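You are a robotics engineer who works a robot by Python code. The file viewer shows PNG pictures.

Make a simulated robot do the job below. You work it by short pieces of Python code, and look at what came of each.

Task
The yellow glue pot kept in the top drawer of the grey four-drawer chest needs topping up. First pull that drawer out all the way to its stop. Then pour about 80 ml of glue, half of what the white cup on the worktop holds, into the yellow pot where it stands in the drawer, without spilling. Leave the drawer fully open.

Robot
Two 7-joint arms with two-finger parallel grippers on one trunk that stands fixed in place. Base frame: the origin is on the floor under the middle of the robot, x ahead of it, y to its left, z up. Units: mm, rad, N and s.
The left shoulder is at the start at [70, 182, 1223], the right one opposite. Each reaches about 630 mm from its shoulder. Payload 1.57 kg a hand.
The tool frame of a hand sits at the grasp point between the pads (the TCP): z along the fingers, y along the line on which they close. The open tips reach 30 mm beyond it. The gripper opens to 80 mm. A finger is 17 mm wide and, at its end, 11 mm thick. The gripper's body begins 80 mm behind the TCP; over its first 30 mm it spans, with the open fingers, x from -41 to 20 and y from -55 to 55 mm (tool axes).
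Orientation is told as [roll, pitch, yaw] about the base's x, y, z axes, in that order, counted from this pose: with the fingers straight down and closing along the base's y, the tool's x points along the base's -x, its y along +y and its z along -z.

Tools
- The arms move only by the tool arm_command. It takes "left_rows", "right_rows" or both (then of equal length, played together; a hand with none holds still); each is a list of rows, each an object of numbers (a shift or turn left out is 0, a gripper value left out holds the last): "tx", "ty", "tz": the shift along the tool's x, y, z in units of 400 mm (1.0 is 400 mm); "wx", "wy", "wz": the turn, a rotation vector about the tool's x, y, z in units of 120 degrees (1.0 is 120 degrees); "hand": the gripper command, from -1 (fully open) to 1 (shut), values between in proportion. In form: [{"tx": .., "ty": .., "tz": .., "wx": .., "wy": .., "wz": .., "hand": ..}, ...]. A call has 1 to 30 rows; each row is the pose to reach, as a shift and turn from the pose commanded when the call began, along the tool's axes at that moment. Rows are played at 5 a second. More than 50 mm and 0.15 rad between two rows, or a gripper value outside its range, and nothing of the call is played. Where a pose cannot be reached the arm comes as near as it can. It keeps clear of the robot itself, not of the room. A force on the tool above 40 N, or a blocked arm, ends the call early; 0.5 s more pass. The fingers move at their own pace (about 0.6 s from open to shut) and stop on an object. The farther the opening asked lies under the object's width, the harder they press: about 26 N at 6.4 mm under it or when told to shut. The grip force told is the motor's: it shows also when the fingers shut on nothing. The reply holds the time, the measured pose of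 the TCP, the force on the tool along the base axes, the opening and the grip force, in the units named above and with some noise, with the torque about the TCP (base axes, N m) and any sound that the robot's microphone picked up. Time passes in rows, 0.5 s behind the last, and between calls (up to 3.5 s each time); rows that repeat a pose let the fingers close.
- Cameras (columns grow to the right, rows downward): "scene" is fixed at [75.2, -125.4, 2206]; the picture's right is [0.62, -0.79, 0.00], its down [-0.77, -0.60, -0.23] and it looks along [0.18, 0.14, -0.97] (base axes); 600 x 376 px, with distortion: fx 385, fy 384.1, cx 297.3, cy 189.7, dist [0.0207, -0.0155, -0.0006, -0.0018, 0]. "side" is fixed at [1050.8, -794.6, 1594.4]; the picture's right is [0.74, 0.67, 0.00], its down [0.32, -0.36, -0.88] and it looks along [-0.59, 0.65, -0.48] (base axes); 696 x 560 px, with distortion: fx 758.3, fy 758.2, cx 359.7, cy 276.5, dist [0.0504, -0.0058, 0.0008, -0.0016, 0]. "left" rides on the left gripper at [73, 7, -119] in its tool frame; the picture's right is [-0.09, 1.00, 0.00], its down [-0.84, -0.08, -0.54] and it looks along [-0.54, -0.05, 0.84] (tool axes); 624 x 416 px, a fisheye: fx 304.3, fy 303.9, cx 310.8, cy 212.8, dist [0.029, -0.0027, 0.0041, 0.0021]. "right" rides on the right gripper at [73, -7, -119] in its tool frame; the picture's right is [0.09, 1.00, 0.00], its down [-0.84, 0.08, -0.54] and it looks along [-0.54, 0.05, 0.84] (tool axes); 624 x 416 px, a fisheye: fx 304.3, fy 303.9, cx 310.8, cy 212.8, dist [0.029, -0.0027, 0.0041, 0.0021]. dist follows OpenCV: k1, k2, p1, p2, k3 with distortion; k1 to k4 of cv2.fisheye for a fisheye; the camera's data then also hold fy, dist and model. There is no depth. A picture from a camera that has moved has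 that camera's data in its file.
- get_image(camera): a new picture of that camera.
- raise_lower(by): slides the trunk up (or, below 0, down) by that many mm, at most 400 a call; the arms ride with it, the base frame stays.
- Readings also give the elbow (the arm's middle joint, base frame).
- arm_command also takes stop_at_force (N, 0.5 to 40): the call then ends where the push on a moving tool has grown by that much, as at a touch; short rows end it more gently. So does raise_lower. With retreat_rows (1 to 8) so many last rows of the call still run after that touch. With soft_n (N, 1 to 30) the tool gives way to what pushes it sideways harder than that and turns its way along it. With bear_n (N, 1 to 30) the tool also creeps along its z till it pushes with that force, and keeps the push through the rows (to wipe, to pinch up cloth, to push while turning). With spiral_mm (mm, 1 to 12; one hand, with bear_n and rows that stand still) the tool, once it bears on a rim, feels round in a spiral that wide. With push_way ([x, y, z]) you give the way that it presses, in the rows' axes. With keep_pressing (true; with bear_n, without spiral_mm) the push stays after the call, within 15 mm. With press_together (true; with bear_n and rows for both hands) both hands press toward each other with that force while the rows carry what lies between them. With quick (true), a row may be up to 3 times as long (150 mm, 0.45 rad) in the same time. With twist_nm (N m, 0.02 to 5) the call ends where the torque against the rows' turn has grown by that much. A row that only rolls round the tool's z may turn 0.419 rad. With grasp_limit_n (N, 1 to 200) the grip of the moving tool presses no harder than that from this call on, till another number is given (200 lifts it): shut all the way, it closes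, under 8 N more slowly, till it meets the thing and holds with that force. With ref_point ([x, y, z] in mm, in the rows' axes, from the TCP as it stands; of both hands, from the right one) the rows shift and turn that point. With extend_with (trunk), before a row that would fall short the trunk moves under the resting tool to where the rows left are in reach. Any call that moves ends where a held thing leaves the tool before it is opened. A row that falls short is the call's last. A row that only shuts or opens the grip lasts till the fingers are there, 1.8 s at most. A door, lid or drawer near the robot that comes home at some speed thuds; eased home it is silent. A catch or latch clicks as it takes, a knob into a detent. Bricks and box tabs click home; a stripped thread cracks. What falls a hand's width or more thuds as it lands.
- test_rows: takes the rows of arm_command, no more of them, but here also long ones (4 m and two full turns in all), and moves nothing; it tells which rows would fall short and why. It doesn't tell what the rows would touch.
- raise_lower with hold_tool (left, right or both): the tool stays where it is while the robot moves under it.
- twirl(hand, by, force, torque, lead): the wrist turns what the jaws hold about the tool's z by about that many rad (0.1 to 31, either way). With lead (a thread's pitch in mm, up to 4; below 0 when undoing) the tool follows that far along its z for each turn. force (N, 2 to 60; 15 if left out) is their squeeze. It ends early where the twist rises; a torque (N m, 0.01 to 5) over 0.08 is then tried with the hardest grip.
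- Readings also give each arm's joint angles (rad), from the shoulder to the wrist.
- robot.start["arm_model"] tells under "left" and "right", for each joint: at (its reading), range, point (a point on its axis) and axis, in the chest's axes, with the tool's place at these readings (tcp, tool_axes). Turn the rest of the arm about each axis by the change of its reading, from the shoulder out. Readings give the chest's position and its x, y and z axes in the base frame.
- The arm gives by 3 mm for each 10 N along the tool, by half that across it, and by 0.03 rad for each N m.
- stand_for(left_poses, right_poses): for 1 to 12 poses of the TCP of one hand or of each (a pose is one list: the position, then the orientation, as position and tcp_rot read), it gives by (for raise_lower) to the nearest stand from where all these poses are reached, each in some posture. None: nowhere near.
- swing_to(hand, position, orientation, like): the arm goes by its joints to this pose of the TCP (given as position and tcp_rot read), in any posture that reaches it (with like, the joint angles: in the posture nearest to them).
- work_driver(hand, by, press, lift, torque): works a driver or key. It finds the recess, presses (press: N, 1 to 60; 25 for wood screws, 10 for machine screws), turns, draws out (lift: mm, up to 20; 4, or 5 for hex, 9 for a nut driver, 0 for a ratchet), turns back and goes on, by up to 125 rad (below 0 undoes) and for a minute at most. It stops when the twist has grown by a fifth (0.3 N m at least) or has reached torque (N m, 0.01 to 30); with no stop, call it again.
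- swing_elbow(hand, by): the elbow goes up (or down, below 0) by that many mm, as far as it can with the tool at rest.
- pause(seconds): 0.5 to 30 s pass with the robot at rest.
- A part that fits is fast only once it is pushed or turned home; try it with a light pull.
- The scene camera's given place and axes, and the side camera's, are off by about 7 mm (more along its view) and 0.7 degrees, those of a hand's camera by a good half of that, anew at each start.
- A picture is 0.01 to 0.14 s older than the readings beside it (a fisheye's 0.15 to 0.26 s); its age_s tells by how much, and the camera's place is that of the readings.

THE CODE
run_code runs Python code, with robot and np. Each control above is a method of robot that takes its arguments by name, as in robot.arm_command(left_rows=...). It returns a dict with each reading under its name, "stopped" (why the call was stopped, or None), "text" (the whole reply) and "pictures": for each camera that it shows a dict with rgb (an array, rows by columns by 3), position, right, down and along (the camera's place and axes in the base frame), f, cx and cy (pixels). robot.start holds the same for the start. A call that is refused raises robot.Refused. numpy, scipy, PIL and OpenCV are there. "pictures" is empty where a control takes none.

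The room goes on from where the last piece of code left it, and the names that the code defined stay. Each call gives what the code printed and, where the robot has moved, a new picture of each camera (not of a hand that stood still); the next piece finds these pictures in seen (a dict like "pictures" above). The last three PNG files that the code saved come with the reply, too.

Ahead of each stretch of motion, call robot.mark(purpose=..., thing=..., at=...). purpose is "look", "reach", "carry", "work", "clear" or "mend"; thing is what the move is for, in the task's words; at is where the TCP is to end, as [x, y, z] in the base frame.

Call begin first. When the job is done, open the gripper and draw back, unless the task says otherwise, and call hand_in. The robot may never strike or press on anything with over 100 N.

Request:
begin()

```text
The code runs in /workdir/runs/start0.
time_s: 0.0
left_position: [335.7, 177.7, 1171.5]
left_tcp_rot: [0.0, 0.0, 0.0]
left_ft_force: [0.4, 0.4, 0.4]
left_moment: [-0.02, 0.04, -0.01]
left_grip_width: 79.9
left_finger_force: 0.1
left_joint angles: [2.089, 0.81, -1.534, 1.731, -1.136, 1.906, -2.136]
left_elbow: [216.0, 324.5, 1306.3]
right_position: [416.0, -143.9, 1045.2]
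right_tcp_rot: [0.002, 0.002, 0.001]
right_ft_force: [0.0, 0.3, 0.1]
right_moment: [0.03, -0.02, 0.01]
right_grip_width: 80.0
right_finger_force: 0.1
right_joint angles: [1.77, 0.571, -1.726, 1.433, -1.4, 1.546, -2.293]
right_elbow: [263.2, -280.8, 1257.9]
trunk travel left (down, up): [-860.0, 80.0]
chest position: [4.2, 0.3, 1222.4]
chest axes: [[1.0, 0.0, -0.003], [0.0, 1.0, -0.0003], [0.003, 0.0003, 1.0]]
at 0 s; pictures: scene, right, left, side
```

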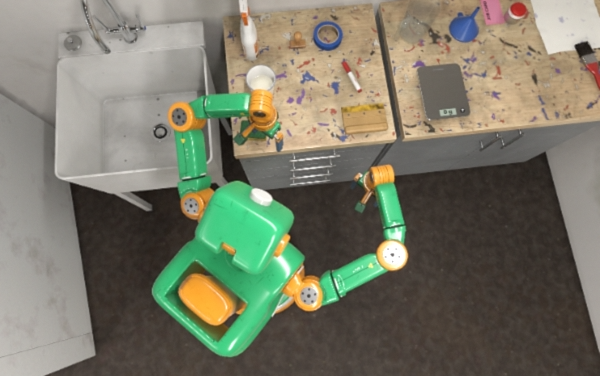

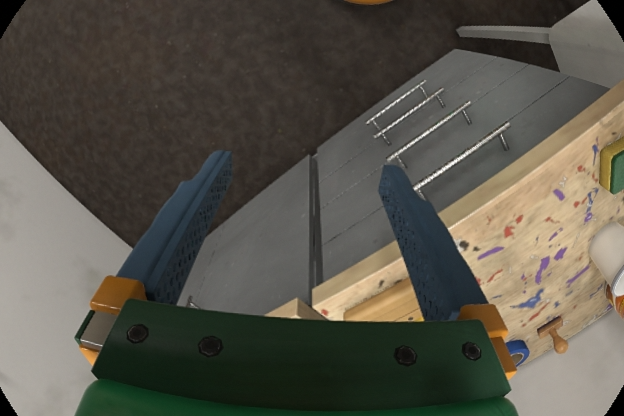

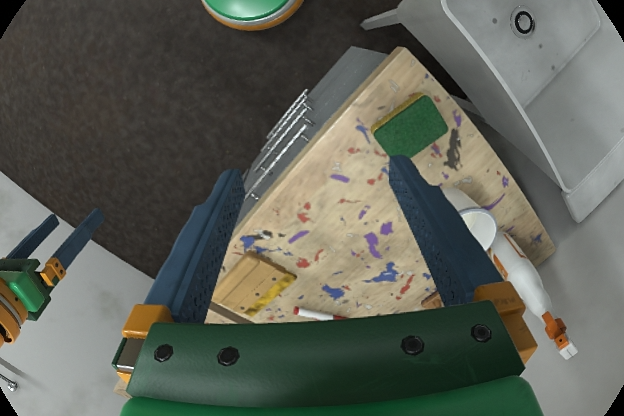

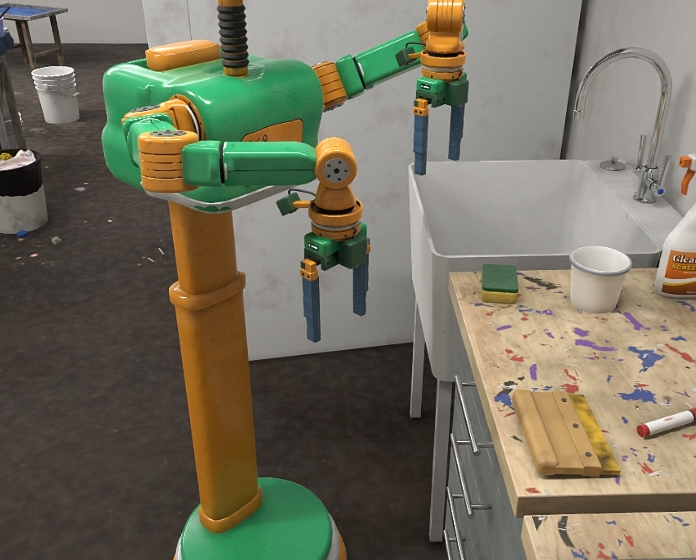

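```python
import numpy as np, cv2, json
from PIL import Image
S=robot.start
print(S.keys())
for k,v in S['pictures'].items():
    print(k,{a:(b if a!='rgb' else b.shape) for a,b in v.items()})
print(json.dumps(S['arm_model'],default=lambda o:np.array(o).tolist()))
def save(pic,name,box=None,s=2):
    im=Image.fromarray(pic['rgb'])
    if box: im=im.crop(box)
    im=im.resize((int(im.width*s),int(im.height*s)),Image.BICUBIC); im.save(name)
P0=S['pictures']
save(P0['scene'],'a.png',(200,0,440,220),5)
save(P0['side'],'b.png',(420,220,696,560),4)
save(P0['right'],'c.png',(300,30,624,380),4)
```

```text
dict_keys(['stopped', 'text', 'time_s', 'left_position', 'left_tcp_rot', 'left_ft_force', 'left_moment', 'left_grip_width', 'left_finger_force', 'left_joint angles', 'left_elbow', 'right_position', 'right_tcp_rot', 'right_ft_force', 'right_moment', 'right_grip_width', 'right_finger_force', 'right_joint angles', 'right_elbow', 'trunk travel left (down, up)', 'chest position', 'chest axes', 'pictures', 'arm_model'])
scene {'position': array([  75.2, -125.4, 2206. ]), 'right': array([ 0.6179, -0.7863,  0.    ]), 'down': array([-0.7656, -0.6016, -0.2278]), 'along': array([ 0.1791,  0.1408, -0.9737]), 'f': 385.0, 'cx': 297.3, 'cy': 189.7, 'fy': 384.1, 'dist': array([ 0.0207, -0.0155, -0.0006, -0.0018,  0.    ]), 'model': 'radial', 'age_s': 0.042, 'rgb': (376, 600, 3)}
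right {'position': array([ 344.1, -151.2, 1165.5]), 'right': array([-0.0915,  0.9958, -0.0013]), 'down': array([0.8367, 0.0776, 0.5421]), 'along': array([ 0.54  ,  0.0485, -0.8402]), 'f': 304.3, 'cx': 310.8, 'cy': 212.8, 'fy': 303.9, 'dist': array([ 0.029 , -0.0027,  0.0041,  0.0021]), 'model': 'fisheye', 'age_s': 0.224, 'rgb': (416, 624, 3)}
left {'position': array([ 262.5,  184.5, 1290.9]), 'right': array([ 9.230e-02,  9.957e-01, -1.000e-04]), 'down': array([ 0.837 , -0.0776,  0.5417]), 'along': array([ 0.5394, -0.0501, -0.8406]), 'f': 304.3, 'cx': 310.8, 'cy': 212.8, 'fy': 303.9, 'dist': array([ 0.029 , -0.0027,  0.0041,  0.0021]), 'model': 'fisheye', 'age_s': 0.2, 'rgb': (416, 624, 3)}
side {'position': array([1050.8, -794.6, 1594.4]), 'right': array([0.7381, 0.6747, 0.    ]), 'down': array([ 0.3248, -0.3553, -0.8765]), 'along': array([-0.5914,  0.647 , -0.4814]), 'f': 758.3, 'cx': 359.7, 'cy': 276.5, 'fy': 758.2, 'dist': array([ 0.0504, -0.0058,  0.0008, -0.0016,  0.    ]), 'model': 'radial', 'age_s': 0.025, 'rgb': (560, 696, 3)}
{"left": {"at": [2.08881, 0.80931, -1.53362, 1.73206, -1.13586, 1.90607, -2.13663], "range": [[-1.15192, 2.96706], [-0.40143, 2.56563], [-2.56563, 2.56563], [0.03491, 2.51327], [-2.86234, 2.86234], [-2.00713, 2.00713], [-3.00197, 3.00197]], "point": [[66.4, 129.5, 0.0], [66.4, 181.7, 0.0], [105.6, 229.1, 22.6], [210.7, 324.3, 83.9], [258.7, 286.4, 114.3], [327.9, 177.2, 159.8], [328.2, 177.2, 104.8]], "axis": [[0.0, -1.0, -0.0003], [-0.4977, -0.0002, 0.8673], [-0.5985, -0.7237, -0.3436], [0.5207, -0.0254, -0.8534], [-0.5048, 0.7969, -0.3317], [0.8438, 0.5366, 0.0051], [-0.0059, -0.0003, 1.0]], "slides": [false, false, false, false, false, false, false], "tcp": [329.1, 177.2, -50.2], "tool_axes": [[-1.0, -0.0006, -0.0059], [-0.0006, 1.0, 0.0003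], [0.0059, 0.0003, -1.0]]}, "right": {"at": [1.76941, 0.5702, -1.72683, 1.43274, -1.40028, 1.54566, -2.29336], "range": [[-1.15192, 2.96706], [-0.40143, 2.56563], [-2.56563, 2.56563], [0.03491, 2.51327], [-2.86234, 2.86234], [-2.00713, 2.00713], [-3.00197, 3.00197]], "point": [[66.4, -130.1, 0.0], [66.4, -182.3, 0.0], [120.4, -217.7, 11.0], [258.9, -281.6, 35.7], [318.2, -247.8, 38.2], [408.9, -145.1, 35.3], [409.2, -145.1, -19.7]], "axis": [[0.0, -1.0, -0.0003], [0.2003, 0.0002, -0.9797], [0.8247, -0.5398, 0.1685], [-0.1157, 0.1305, 0.9847], [0.6618, 0.7494, -0.0216], [-0.7496, 0.6619, -0.0034], [0.0049, 0.0004, -1.0]], "slides": [false, false, false, false, false, false, false], "tcp": [409.9, -145.0, -174.7], "tool_axes": [[-1.0, 0.0008, -0.0049], [0.0008, 1.0, 0.0004], [0.0049, 0.0004, -1.0]]}}
at 0 s; pictures: a.png, b.png, c.png
```

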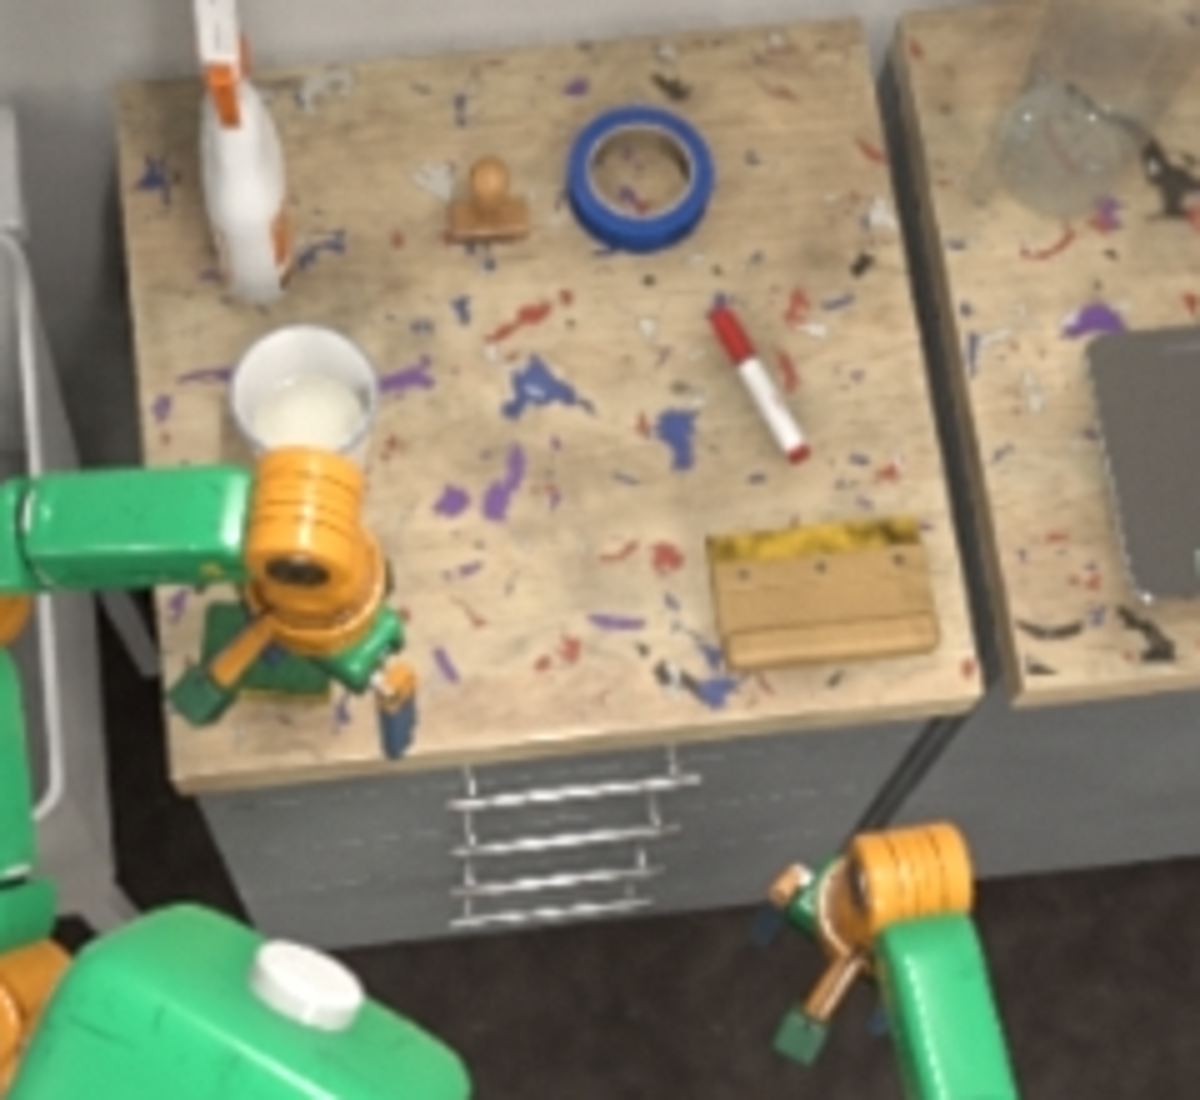

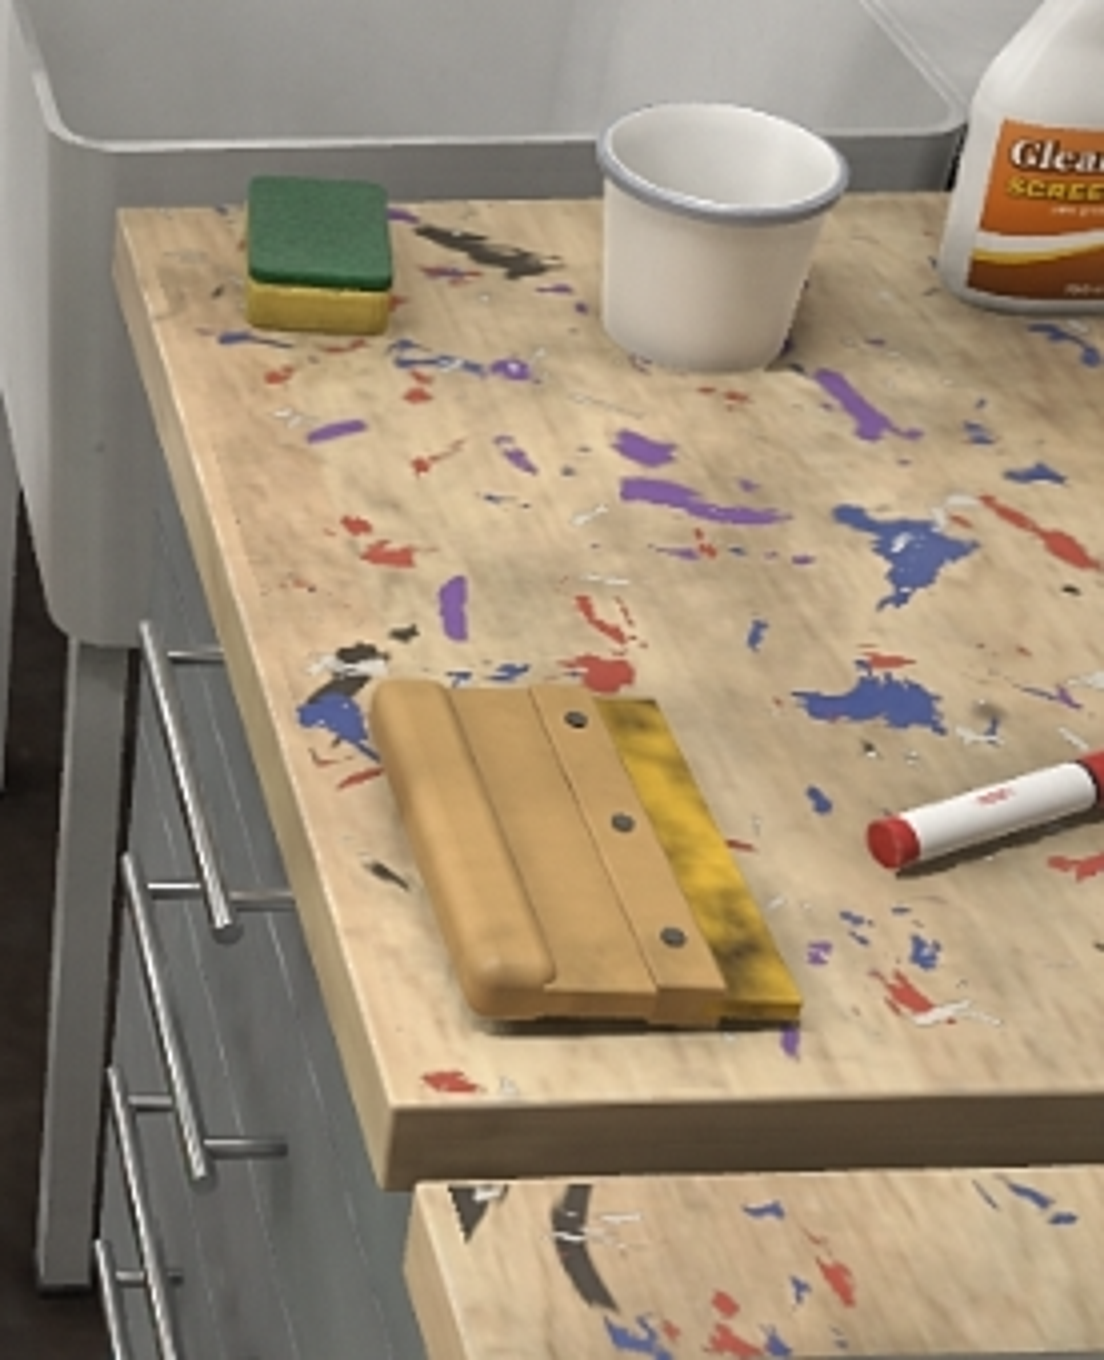

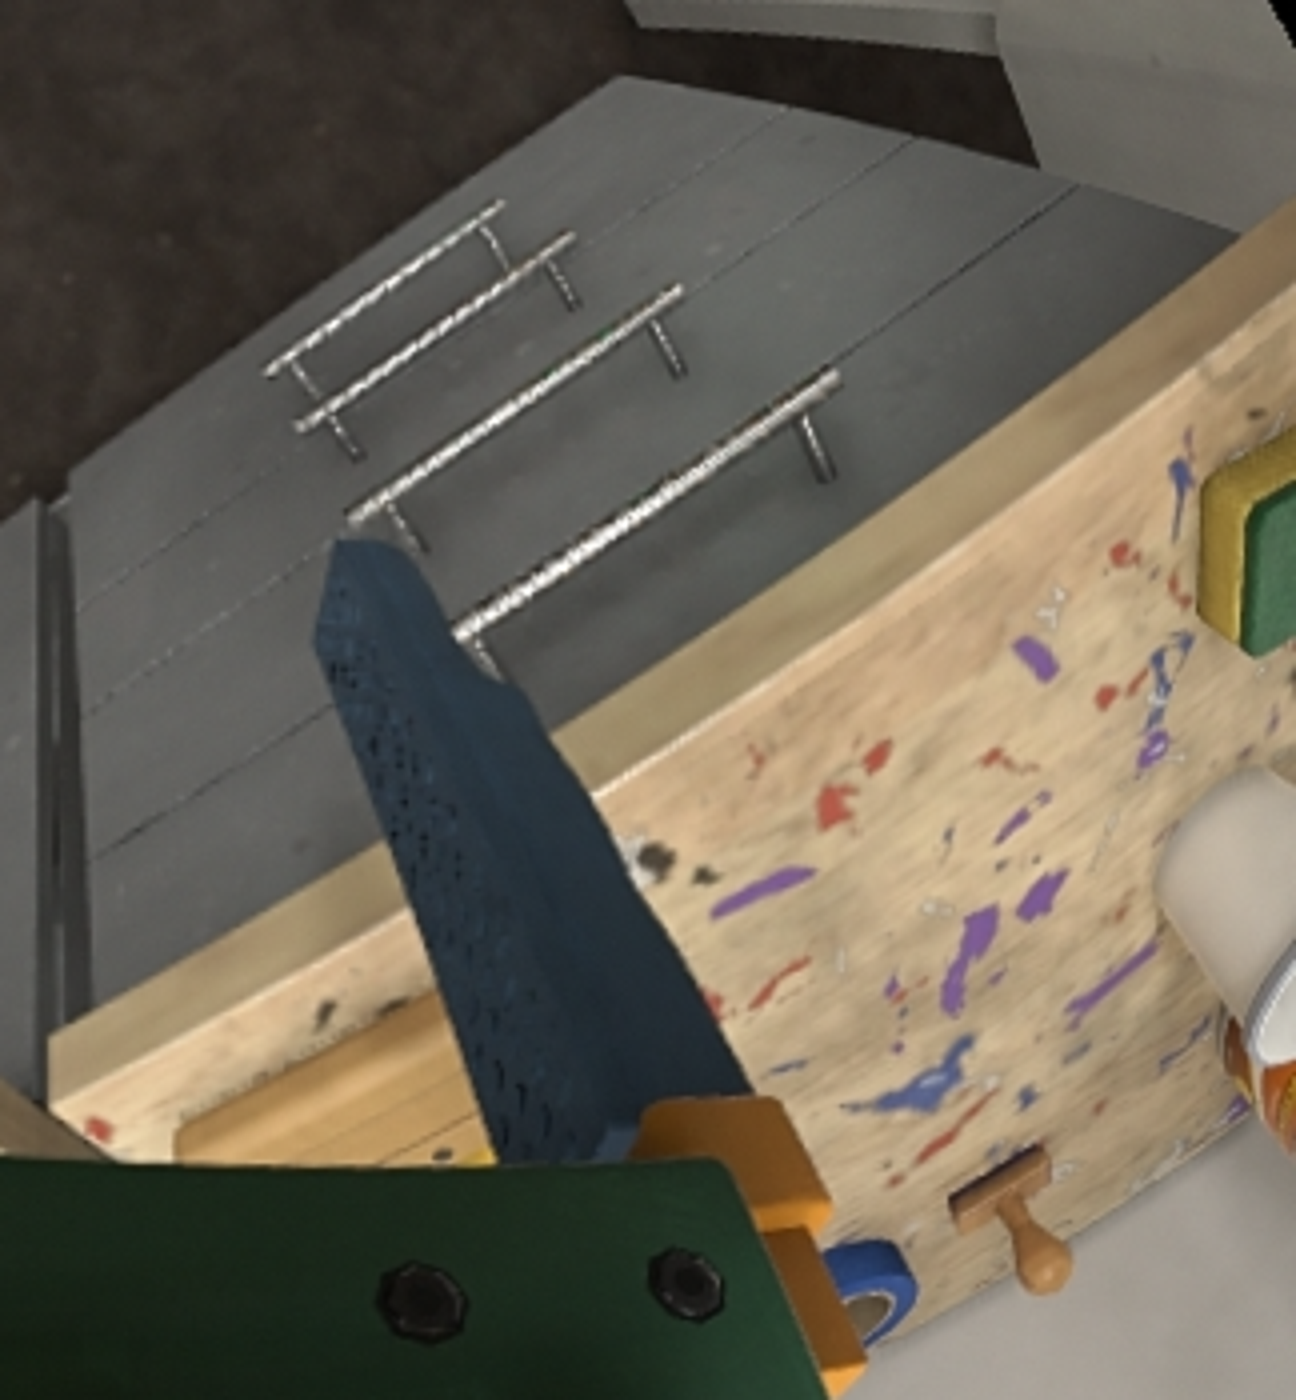

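```python
from scipy.spatial.transform import Rotation as Rot
from scipy.optimize import least_squares
def KD(p):
    return np.array([[p['f'],0,p['cx']],[0,p['fy'],p['cy']],[0,0,1.]]),np.array(p['dist'],float)
def Rc(p): return np.array([p['right'],p['down'],p['along']],float)
def ray(p,uv):
    K,D=KD(p); a=np.array(uv,float).reshape(1,1,2)
    n=(cv2.fisheye.undistortPoints(a,K,D) if p['model']=='fisheye' else cv2.undistortPoints(a,K,D)).ravel()
    d=Rc(p).T@np.array([n[0],n[1],1]); return np.array(p['position'],float),d/np.linalg.norm(d)
def proj(p,X):
    K,D=KD(p); X=np.atleast_2d(np.array(X,float)); c=(X-np.array(p['position']))@Rc(p).T
    if p['model']=='fisheye':
        r=np.hypot(c[:,0],c[:,1]); th=np.arctan2(r,c[:,2]); td=th*(1+D[0]*th**2+D[1]*th**4+D[2]*th**6+D[3]*th**8)
        s=td/np.maximum(r,1e-9); u=np.stack([K[0,0]*c[:,0]*s+K[0,2],K[1,1]*c[:,1]*s+K[1,2]],1)
    else:
        u=cv2.projectPoints(c.reshape(-1,1,3),np.zeros(3),np.zeros(3),K,D)[0].reshape(-1,2)
    return u if len(u)>1 else u[0]
def tri(obs):
    A=np.zeros((3,3));b=np.zeros(3)
    for p,uv in obs:
        o,d=ray(p,uv);M=np.eye(3)-np.outer(d,d);A+=M;b+=M@o
    X=np.linalg.solve(A,b)
    return X,[np.round(proj(p,X)-np.array(uv),1).tolist() for p,uv in obs]
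def onz(p,uv,z):
    o,d=ray(p,uv);return o+d*(z-o[2])/d[2]
np.set_printoptions(precision=2,suppress=True,linewidth=150)
def px(x,y,x0,y0,s): return (x0+(x+.5)/s-.5,y0+(y+.5)/s-.5)
sc=lambda x,y:(P0['scene'],px(x,y,200,0,5))
sd=lambda x,y:(P0['side'],px(x,y,420,220,4))
rr=lambda x,y:(P0['right'],px(x,y,300,30,4))
print('handle L',tri([sc(447,805),sd(144,625),rr(838,375)]))
print('handle R',tri([sc(700,778),sd(228,932)]))
print('h2 L',tri([sc(451,852),sd(127,857),rr(683,288)]))
print('h2 R',tri([sc(680,828),sd(203,1175),rr(350,520)]))
print('corner FL',tri([sc(172,780),sd(118,210)]))
print('corner FR',tri([sc(981,697),sd(392,1108),rr(52,1105)]))
print('purple',tri([sc(453,500),sd(644,448),rr(1043,897)]))
print('purple2',tri([sc(617,622),sd(454,607),rr(765,890)]))
save(P0['left'],'a.png',(220,20,600,380),3.5)
```

```text
handle L (array([412.67, 175.83, 751.24]), [[1.1, 1.7], [2.9, 1.3], [4.3, -0.3]])
handle R (array([554.7 ,  37.06, 747.91]), [[0.1, 1.1], [2.7, -0.8]])
h2 L (array([412.67, 174.9 , 613.82]), [[1.1, 2.0], [2.6, 1.1], [3.9, 0.5]])
h2 R (array([555.79,  30.84, 614.62]), [[2.1, 1.5], [1.7, 0.9], [5.4, -0.7]])
corner FL (array([276.96, 325.84, 865.07]), [[0.1, 1.1], [2.0, -0.7]])
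corner FR (array([ 704.63, -107.4 ,  859.61]), [[2.7, 0.5], [0.2, -1.5], [5.4, -2.4]])
purple (array([580.54, 301.78, 863.35]), [[0.8, 0.9], [2.1, 0.9], [2.8, -0.5]])
purple2 (array([580.4 , 143.19, 862.54]), [[1.4, 0.9], [2.0, 0.7], [4.0, -1.3]])
at 0 s; pictures: a.png
```

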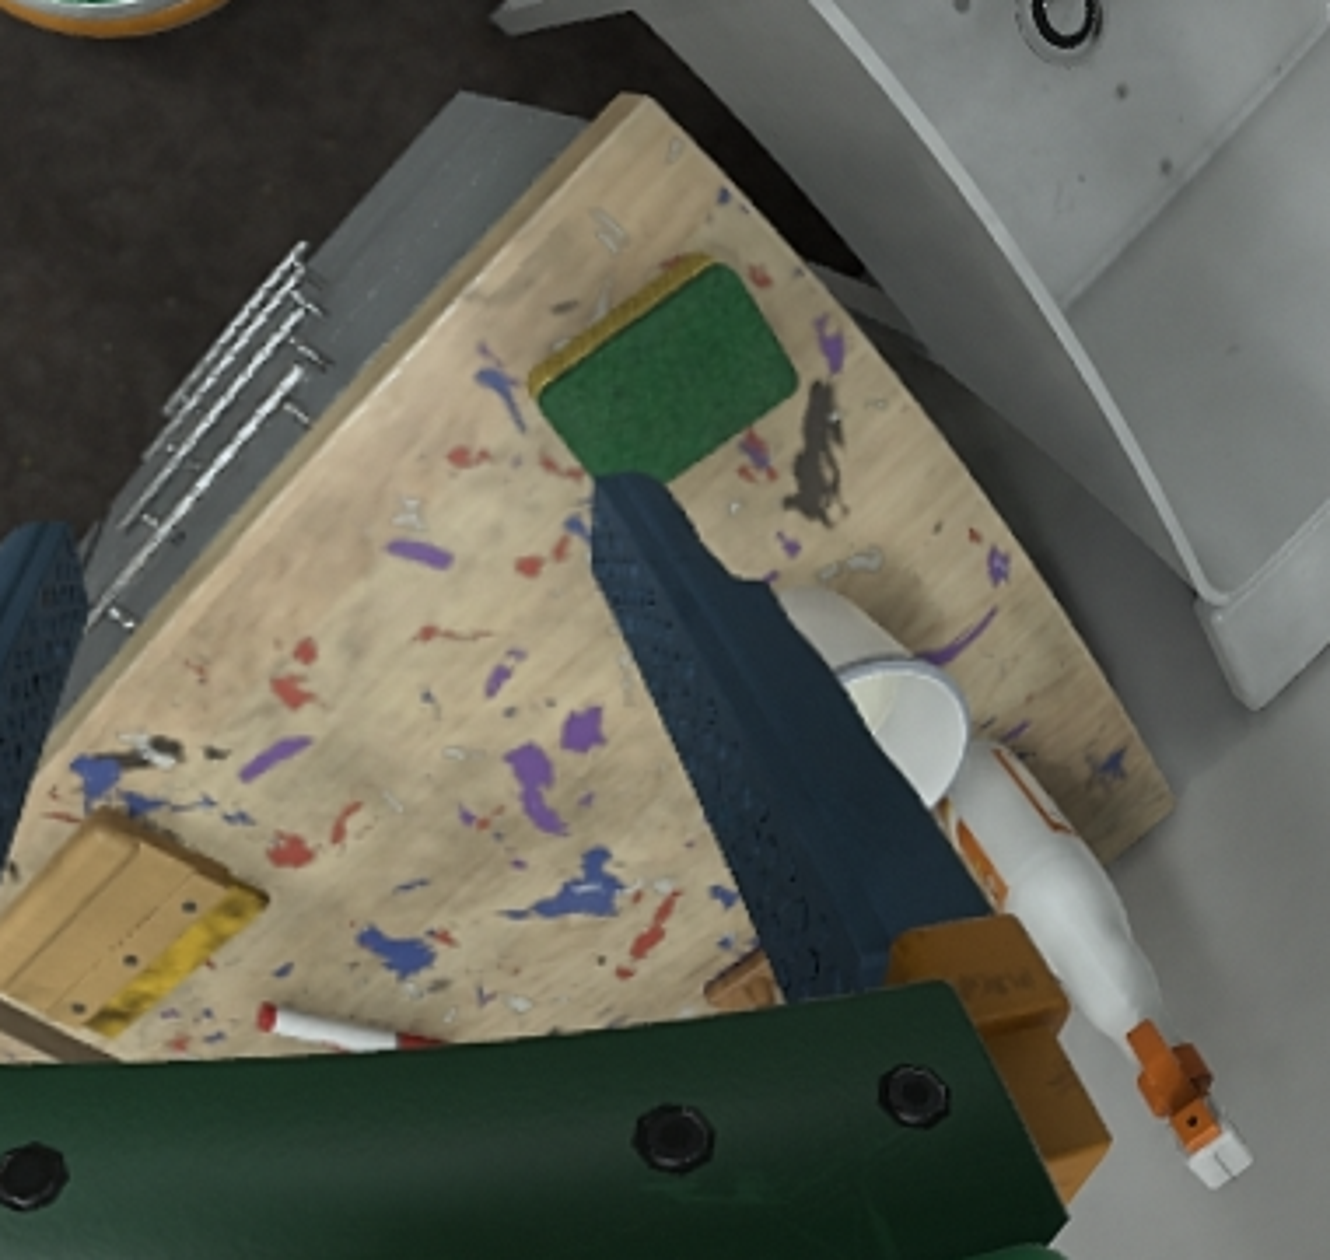

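```python
def avg(cam,n=6):
    ps=[robot.get_image(camera=cam)['pictures'][cam] for i in range(n)]
    p=dict(ps[-1]); p['rgb']=np.clip(np.mean([q['rgb'].astype(float) for q in ps],0),0,255).astype(np.uint8)
    for k in ('position','right','down','along'): p[k]=np.mean([q[k] for q in ps],0)
    return p
A0={c:avg(c,4) for c in ('scene','side')}
save(A0['side'],'a.png',(280,80,480,360),5)
save(A0['side'],'b.png',(550,230,650,330),10)
save(A0['scene'],'c.png',(230,45,290,105),16)
```

```text
at 0 s; pictures: a.png, b.png, c.png
```

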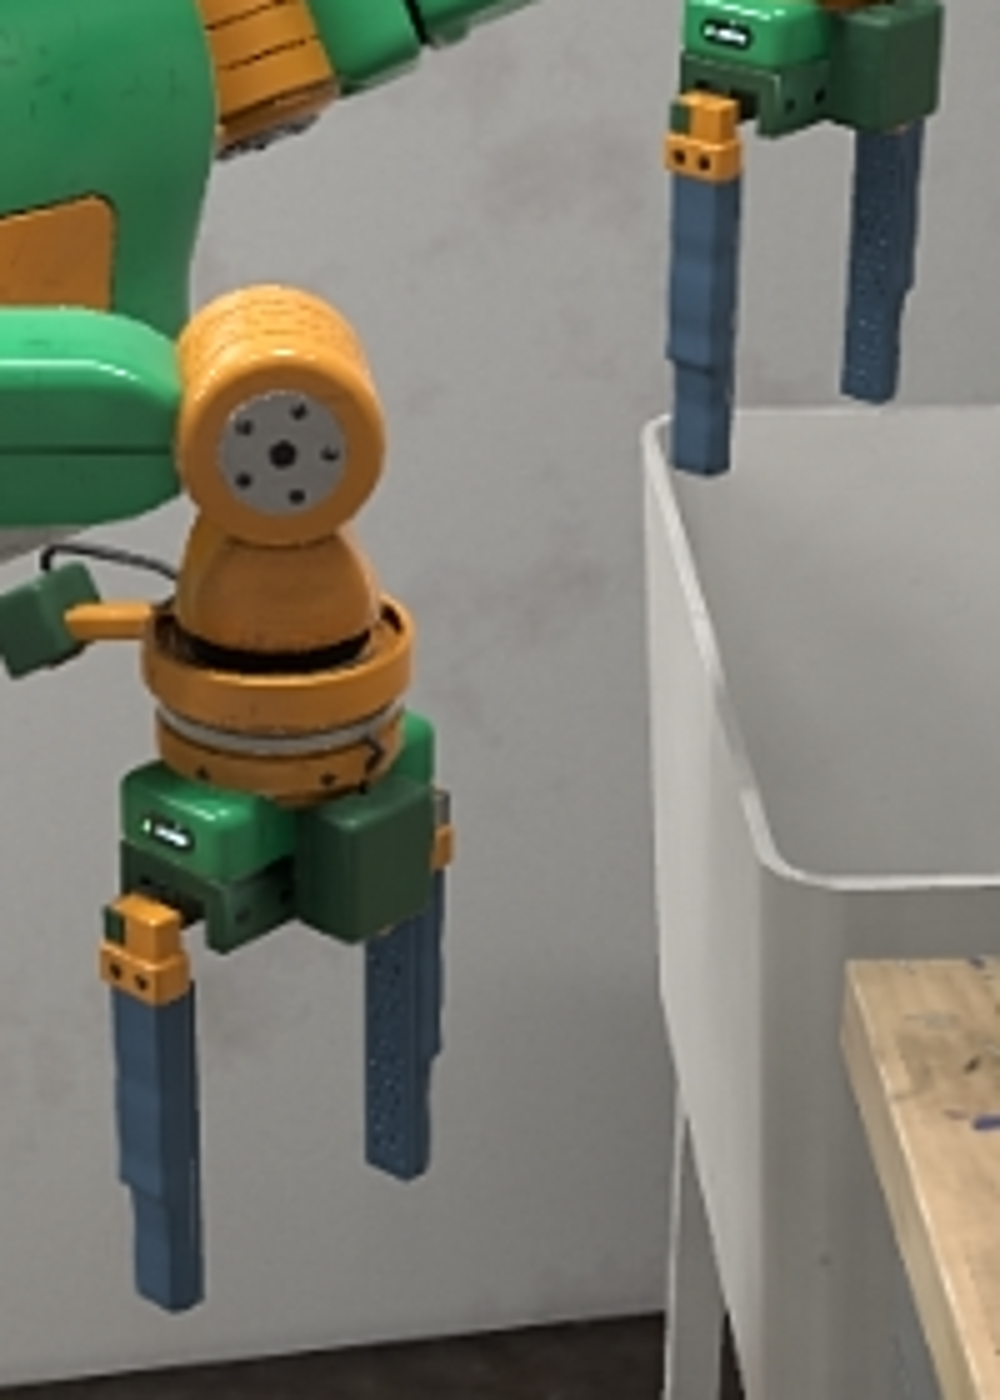

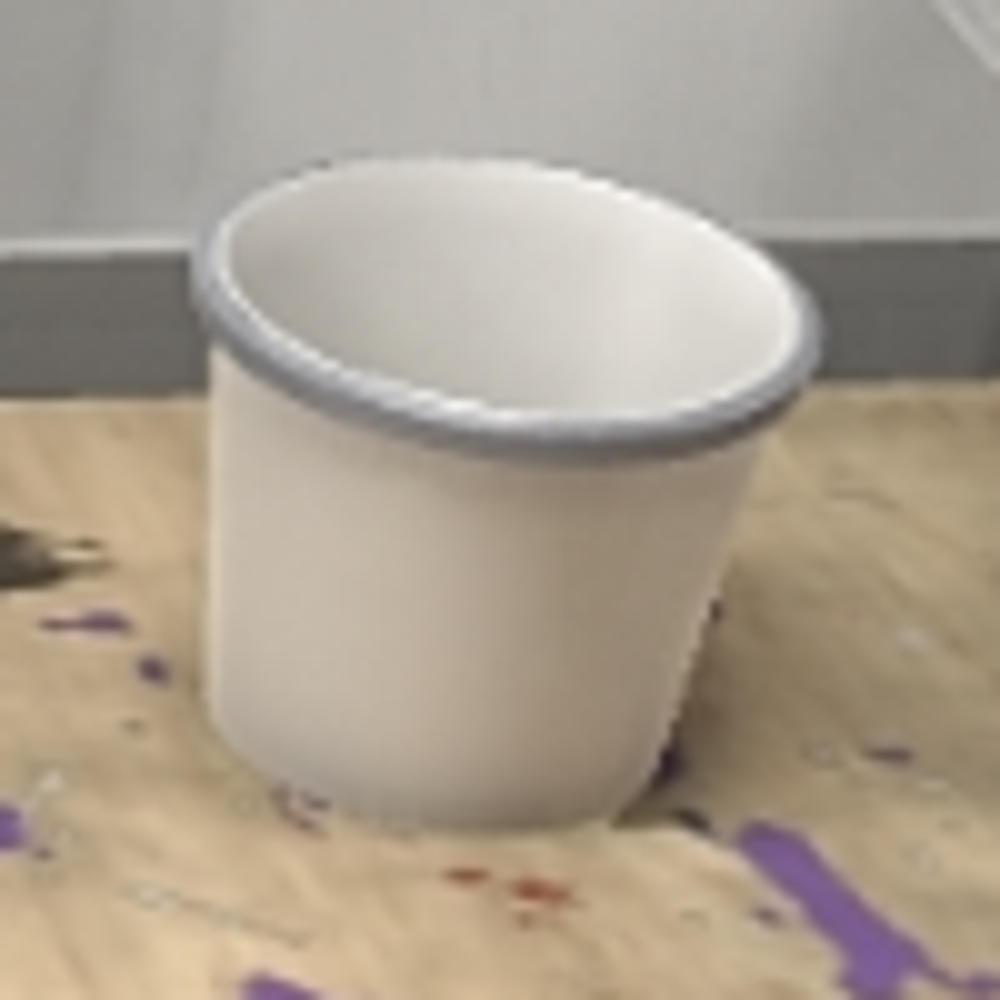

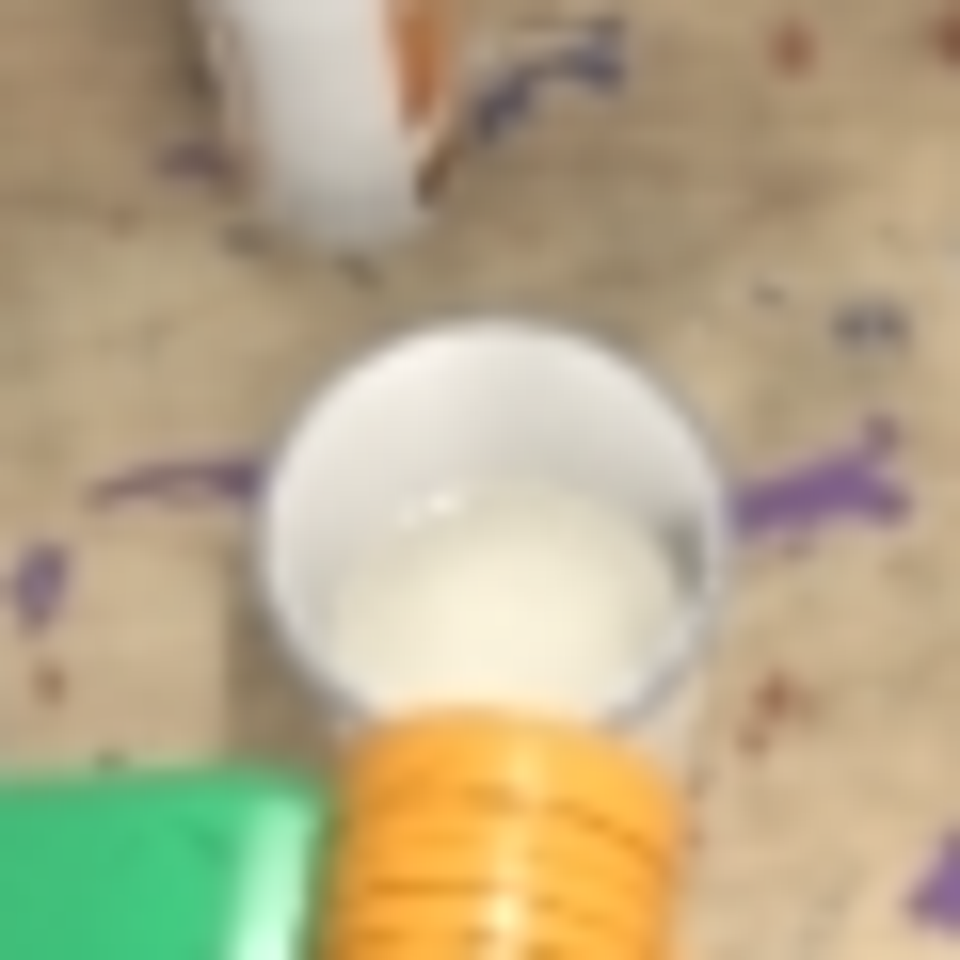

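```python
R0=np.diag([-1.,1,-1])
def toolR(rpy): return Rot.from_euler('xyz',rpy).as_matrix()@R0
def rpyof(R): return Rot.from_matrix(R@R0.T).as_euler('xyz')
def pose(r,h): return np.array(r[h+'_position'],float),toolR(r[h+'_tcp_rot'])
_sc=lambda x,y:('scene',px(x,y,200,0,5))
_sd=lambda x,y:('side',px(x,y,420,220,4))
_rr=lambda x,y:('right',px(x,y,300,30,4))
_ll=lambda x,y:('left',px(x,y,220,20,3.5))
F={ 'p1':([_sc(453,500),_sd(644,448),_rr(1043,897),_ll(584,730)],1),
'p2':([_sc(617,622),_sd(454,607),_rr(765,890),_ll(276,757)],1),
'p3':([_sc(445,664),_sd(336,431),_rr(1037,658),_ll(420,554)],1),
'r1':([_sc(667,557),_sd(605,673),_ll(293,851)],1),
'ra':([_sc(543,664),_sd(356,526),_rr(877,756),_ll(305,651)],1),
'rb':([_sc(570,652),_sd(391,553),_rr(835,806),_ll(291,691)],1),
'rd':([_sd(417,395),_rr(1105,697),_ll(528,566)],1),
'rd2':([_sd(279,376),_rr(1121,553),_ll(463,457)],1),
'b1':([_sc(535,385),_sd(915,550),_rr(930,1088),_ll(585,895)],1),
'b2':([_sc(677,432),_sd(880,705),_ll(400,952)],1),
'FL':([_sc(172,780),_sd(118,210),_ll(648,96)],1),
'FR':([_sc(981,697),_sd(392,1108),_rr(52,1105)],1),
'rFR':([_sc(968,667),_sd(448,1081),_rr(98,1130)],1),
'BL':([_sc(117,88),_ll(1175,800)],1),
'bs':([_sc(155,178),_ll(1112,765)],1),
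'hL':([_sc(447,805),_sd(144,625),_rr(838,375),_ll(301,370)],0),
'hR':([_sc(700,778),_sd(228,932)],0),
'h2L':([_sc(451,852),_sd(127,857),_rr(683,288),_ll(304,308)],0),
'h2R':([_sc(680,828),_sd(203,1175),_rr(350,520)],0),
'postL':([_rr(830,480),_ll(308,420)],0),
'mk':([_sc(798,455),_sd(888,845),_ll(265,1018)],0)}
_s2=lambda x,y:px(x,y,280,80,5)
pR,RR=pose(S,'right');pL,RL=pose(S,'left')
known=[('side',_s2(170,1300),pR+RR@[0,-45.5,30]),('side',_s2(398,1167),pR+RR@[0,45.5,30]),
       ('side',_s2(702,468),pL+RL@[0,-45.5,30]),('side',_s2(868,396),pL+RL@[0,45.5,30]),
       ('scene',px(397,748,200,0,5),pL+RL@[0,-45.5,30]),('scene',px(762,938,200,0,5),pR+RR@[0,45.5,30])]
for c,uv,X in known: print(c,proj(P0[c],X)-uv)
def adj(p,d):
    q=dict(p); M=Rc(p); u,_,vt=np.linalg.svd(M); M=u@vt
    q['position']=np.array(p['position'])+M.T@d[:3]
    M2=Rot.from_rotvec(d[3:]).as_matrix()@M
    q['right'],q['down'],q['along']=M2; return q
cams=['scene','side','right','left']; names=list(F)
X0=np.array([tri([(P0[c],uv) for c,uv in F[n][0]])[0] for n in names])
def res(v):
    C={c:adj(P0[c],v[6*i:6*i+6]) for i,c in enumerate(cams)}
    zt=v[24];X=v[25:].reshape(-1,3);r=[]
    for i,c in enumerate(cams):
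        k=1 if i<2 else .55
        r+=list(v[6*i:6*i+3]/(np.array([4,4,7])*k))+list(v[6*i+3:6*i+6]/(0.008*k))
    for n,x in zip(names,X):
        for c,uv in F[n][0]: r+=list((proj(C[c],x)-uv)/0.5)
        if F[n][1]: r.append((x[2]-zt)/0.5)
    for c,uv,x in known: r+=list((proj(C[c],x)-uv)/1.0)
    return np.array(r)
sol=least_squares(res,np.r_[np.zeros(24),862,X0.ravel()],loss='soft_l1',x_scale='jac')
v=sol.x; CAL={c:v[6*i:6*i+6] for i,c in enumerate(cams)}
for c in cams: print(c,CAL[c][:3],np.degrees(CAL[c][3:]))
ZT=v[24];PT=dict(zip(names,v[25:].reshape(-1,3)));print(ZT,np.sqrt(np.mean(sol.fun**2)))
for n in names: print(n,PT[n])
C0={c:adj(P0[c],CAL[c]) for c in cams}
for c,uv,X in known: print(c,proj(C0[c],X)-uv)
```

```text
side [ 2.41 -0.33]
side [1.28 0.56]
side [-0.69  2.65]
side [-0.71  2.68]
scene [3.98 2.08]
scene [4.79 0.65]
scene [ 0.95 -1.07 -3.94] [ 0.37 -0.61  0.53]
side [ 1.72 -3.64 14.9 ] [0.28 0.03 0.12]
right [2.92 1.36 2.06] [ 0.11 -0.04 -0.05]
left [ 0.14  0.83 -1.09] [ 0.03 -0.08 -0.15]
869.058098921339 1.1824445824546215
p1 [579.36 289.02 869.26]
p2 [580.1  133.74 869.12]
p3 [474.34 210.73 869.14]
r1 [644.79 135.71 868.99]
ra [520.14 154.93 869.07]
rb [541.72 146.44 869.25]
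rd [484.86 259.28 869.17]
rd2 [430.06 231.35 869.  ]
b1 [696.03 297.19 869.03]
b2 [730.63 189.35 868.99]
FL [281.9  310.84 868.89]
FR [ 705.45 -112.85  867.45]
rFR [714.53 -93.58 869.39]
BL [686.74 714.53 869.02]
bs [646.24 639.7  869.06]
hL [415.85 162.09 762.5 ]
hR [558.52  21.66 760.47]
h2L [415.43 162.2  626.21]
h2R [557.1   21.2  627.28]
postL [452.4  162.6  777.27]
mk [770.96 104.57 877.39]
side [ 0.73 -0.5 ]
side [ 0.34 -0.05]
side [-0.44  0.08]
side [ 0.01 -0.06]
scene [-0.07 -0.11]
scene [ 0.12 -0.96]
at 0 s; pictures: none, as the robot has not moved
```

```python
U=np.array([1,-1,0])/2**.5; N=np.array([1,1,0])/2**.5; Z=np.array([0,0,1.])
def un(X): X=np.array(X,float); return np.array([X@U,X@N,X[2]])
def W(u,n,z): return U*u+N*n+Z*z
def circ(c,r,n=360,R=np.eye(3)):
    t=np.linspace(0,2*np.pi,n,endpoint=False); return np.array(c)+(np.stack([r*np.cos(t),r*np.sin(t),0*t],1))@R.T
def dcurve(p,pts3,uvs):
    q=proj(p,pts3); out=[]
    for uv in uvs:
        d=np.linalg.norm(q-uv,axis=1);i=d.argmin();t=q[(i+1)%len(q)]-q[i-1];t/=np.linalg.norm(t)
        e=np.array(uv)-q[i]; out.append(t[0]*e[1]-t[1]*e[0])
    return np.array(out)
s10=lambda L:[px(x,y,550,230,10) for x,y in L]
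c16=lambda L:[px(x,y,230,45,16) for x,y in L]
rim_side=s10([(222,270),(260,205),(330,172),(450,160),(600,180),(720,240),(790,320),(740,390),(600,418),(450,405),(320,360)]) # inner edge
rim_scene=c16([(268,540),(330,392),(490,325),(650,392),(716,540),(655,672),(330,675)])
rim_left=[px(x,y,220,20,3.5) for x,y in [(850,677),(890,668),(935,683),(964,730),(955,775),(935,803)]]
bot_side=s10([(212,715),(260,780),(350,818),(480,832),(600,820),(650,780)])
def res(v):
    c=[v[0],v[1],v[2]]
    return np.r_[dcurve(C0['side'],circ(c,v[3]),rim_side),dcurve(C0['scene'],circ(c,v[3]),rim_scene),dcurve(C0['left'],circ(c,v[3]),rim_left),dcurve(C0['side'],circ([v[0],v[1],ZT+1],v[4]),bot_side)]
s=least_squares(res,[540,380,960,48,38],diff_step=1e-4);print(s.x,np.round(s.fun,1)); print(un(s.x[:3]))
CUP=s.x.copy()
for n in ['hL','hR','FL','FR','BL']: print(n,un(PT[n]))
def overlay(p,curves,name,box,s,rgb=None):
    im=Image.fromarray(p['rgb'] if rgb is None else rgb).crop(box); im=np.array(im.resize((int(im.width*s),int(im.height*s)),Image.BICUBIC))
    cols=[(255,0,0),(0,255,0),(0,0,255),(255,0,255),(0,255,255),(255,128,0)]
    for k,cv in enumerate(curves):
        for q in np.atleast_2d(proj(p,cv)):
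            if np.all(np.abs(q)<1e4): cv2.circle(im,(int(round((q[0]-box[0]+.5)*s-.5)),int(round((q[1]-box[1]+.5)*s-.5))),1,cols[k%6],-1)
    Image.fromarray(im).save(name)
cur=[circ(CUP[:3],CUP[3],90),circ([CUP[0],CUP[1],ZT+1],CUP[4],90),circ([CUP[0],CUP[1],ZT+36],41,90)]
overlay(C0['side'],cur,'a.png',(550,230,650,330),10,A0['side']['rgb'])
overlay(C0['scene'],cur,'b.png',(230,45,290,105),16,A0['scene']['rgb'])
save(A0['scene'],'c.png',None,2.5)
```

```text
[545.38 395.92 959.62  49.4   40.86] [-0.3 -0.7 -0.1  0.3  0.5 -0.6 -0.5 -0.2 -0.1 -0.1 -0.3  0.   0.1  0.3 -0.2  0.1  0.1  0.   0.9  0.8 -0.9 -0.   0.7  0.6 -0.7  0.6  0.5 -0.2  0.3
 -0.1]
[105.69 665.6  959.62]
hL [179.44 408.66 762.5 ]
hR [379.62 410.24 760.47]
FL [-20.47 419.13 868.89]
FR [578.63 419.03 867.45]
BL [-19.65 990.84 869.02]
at 0 s; pictures: a.png, b.png, c.png
```

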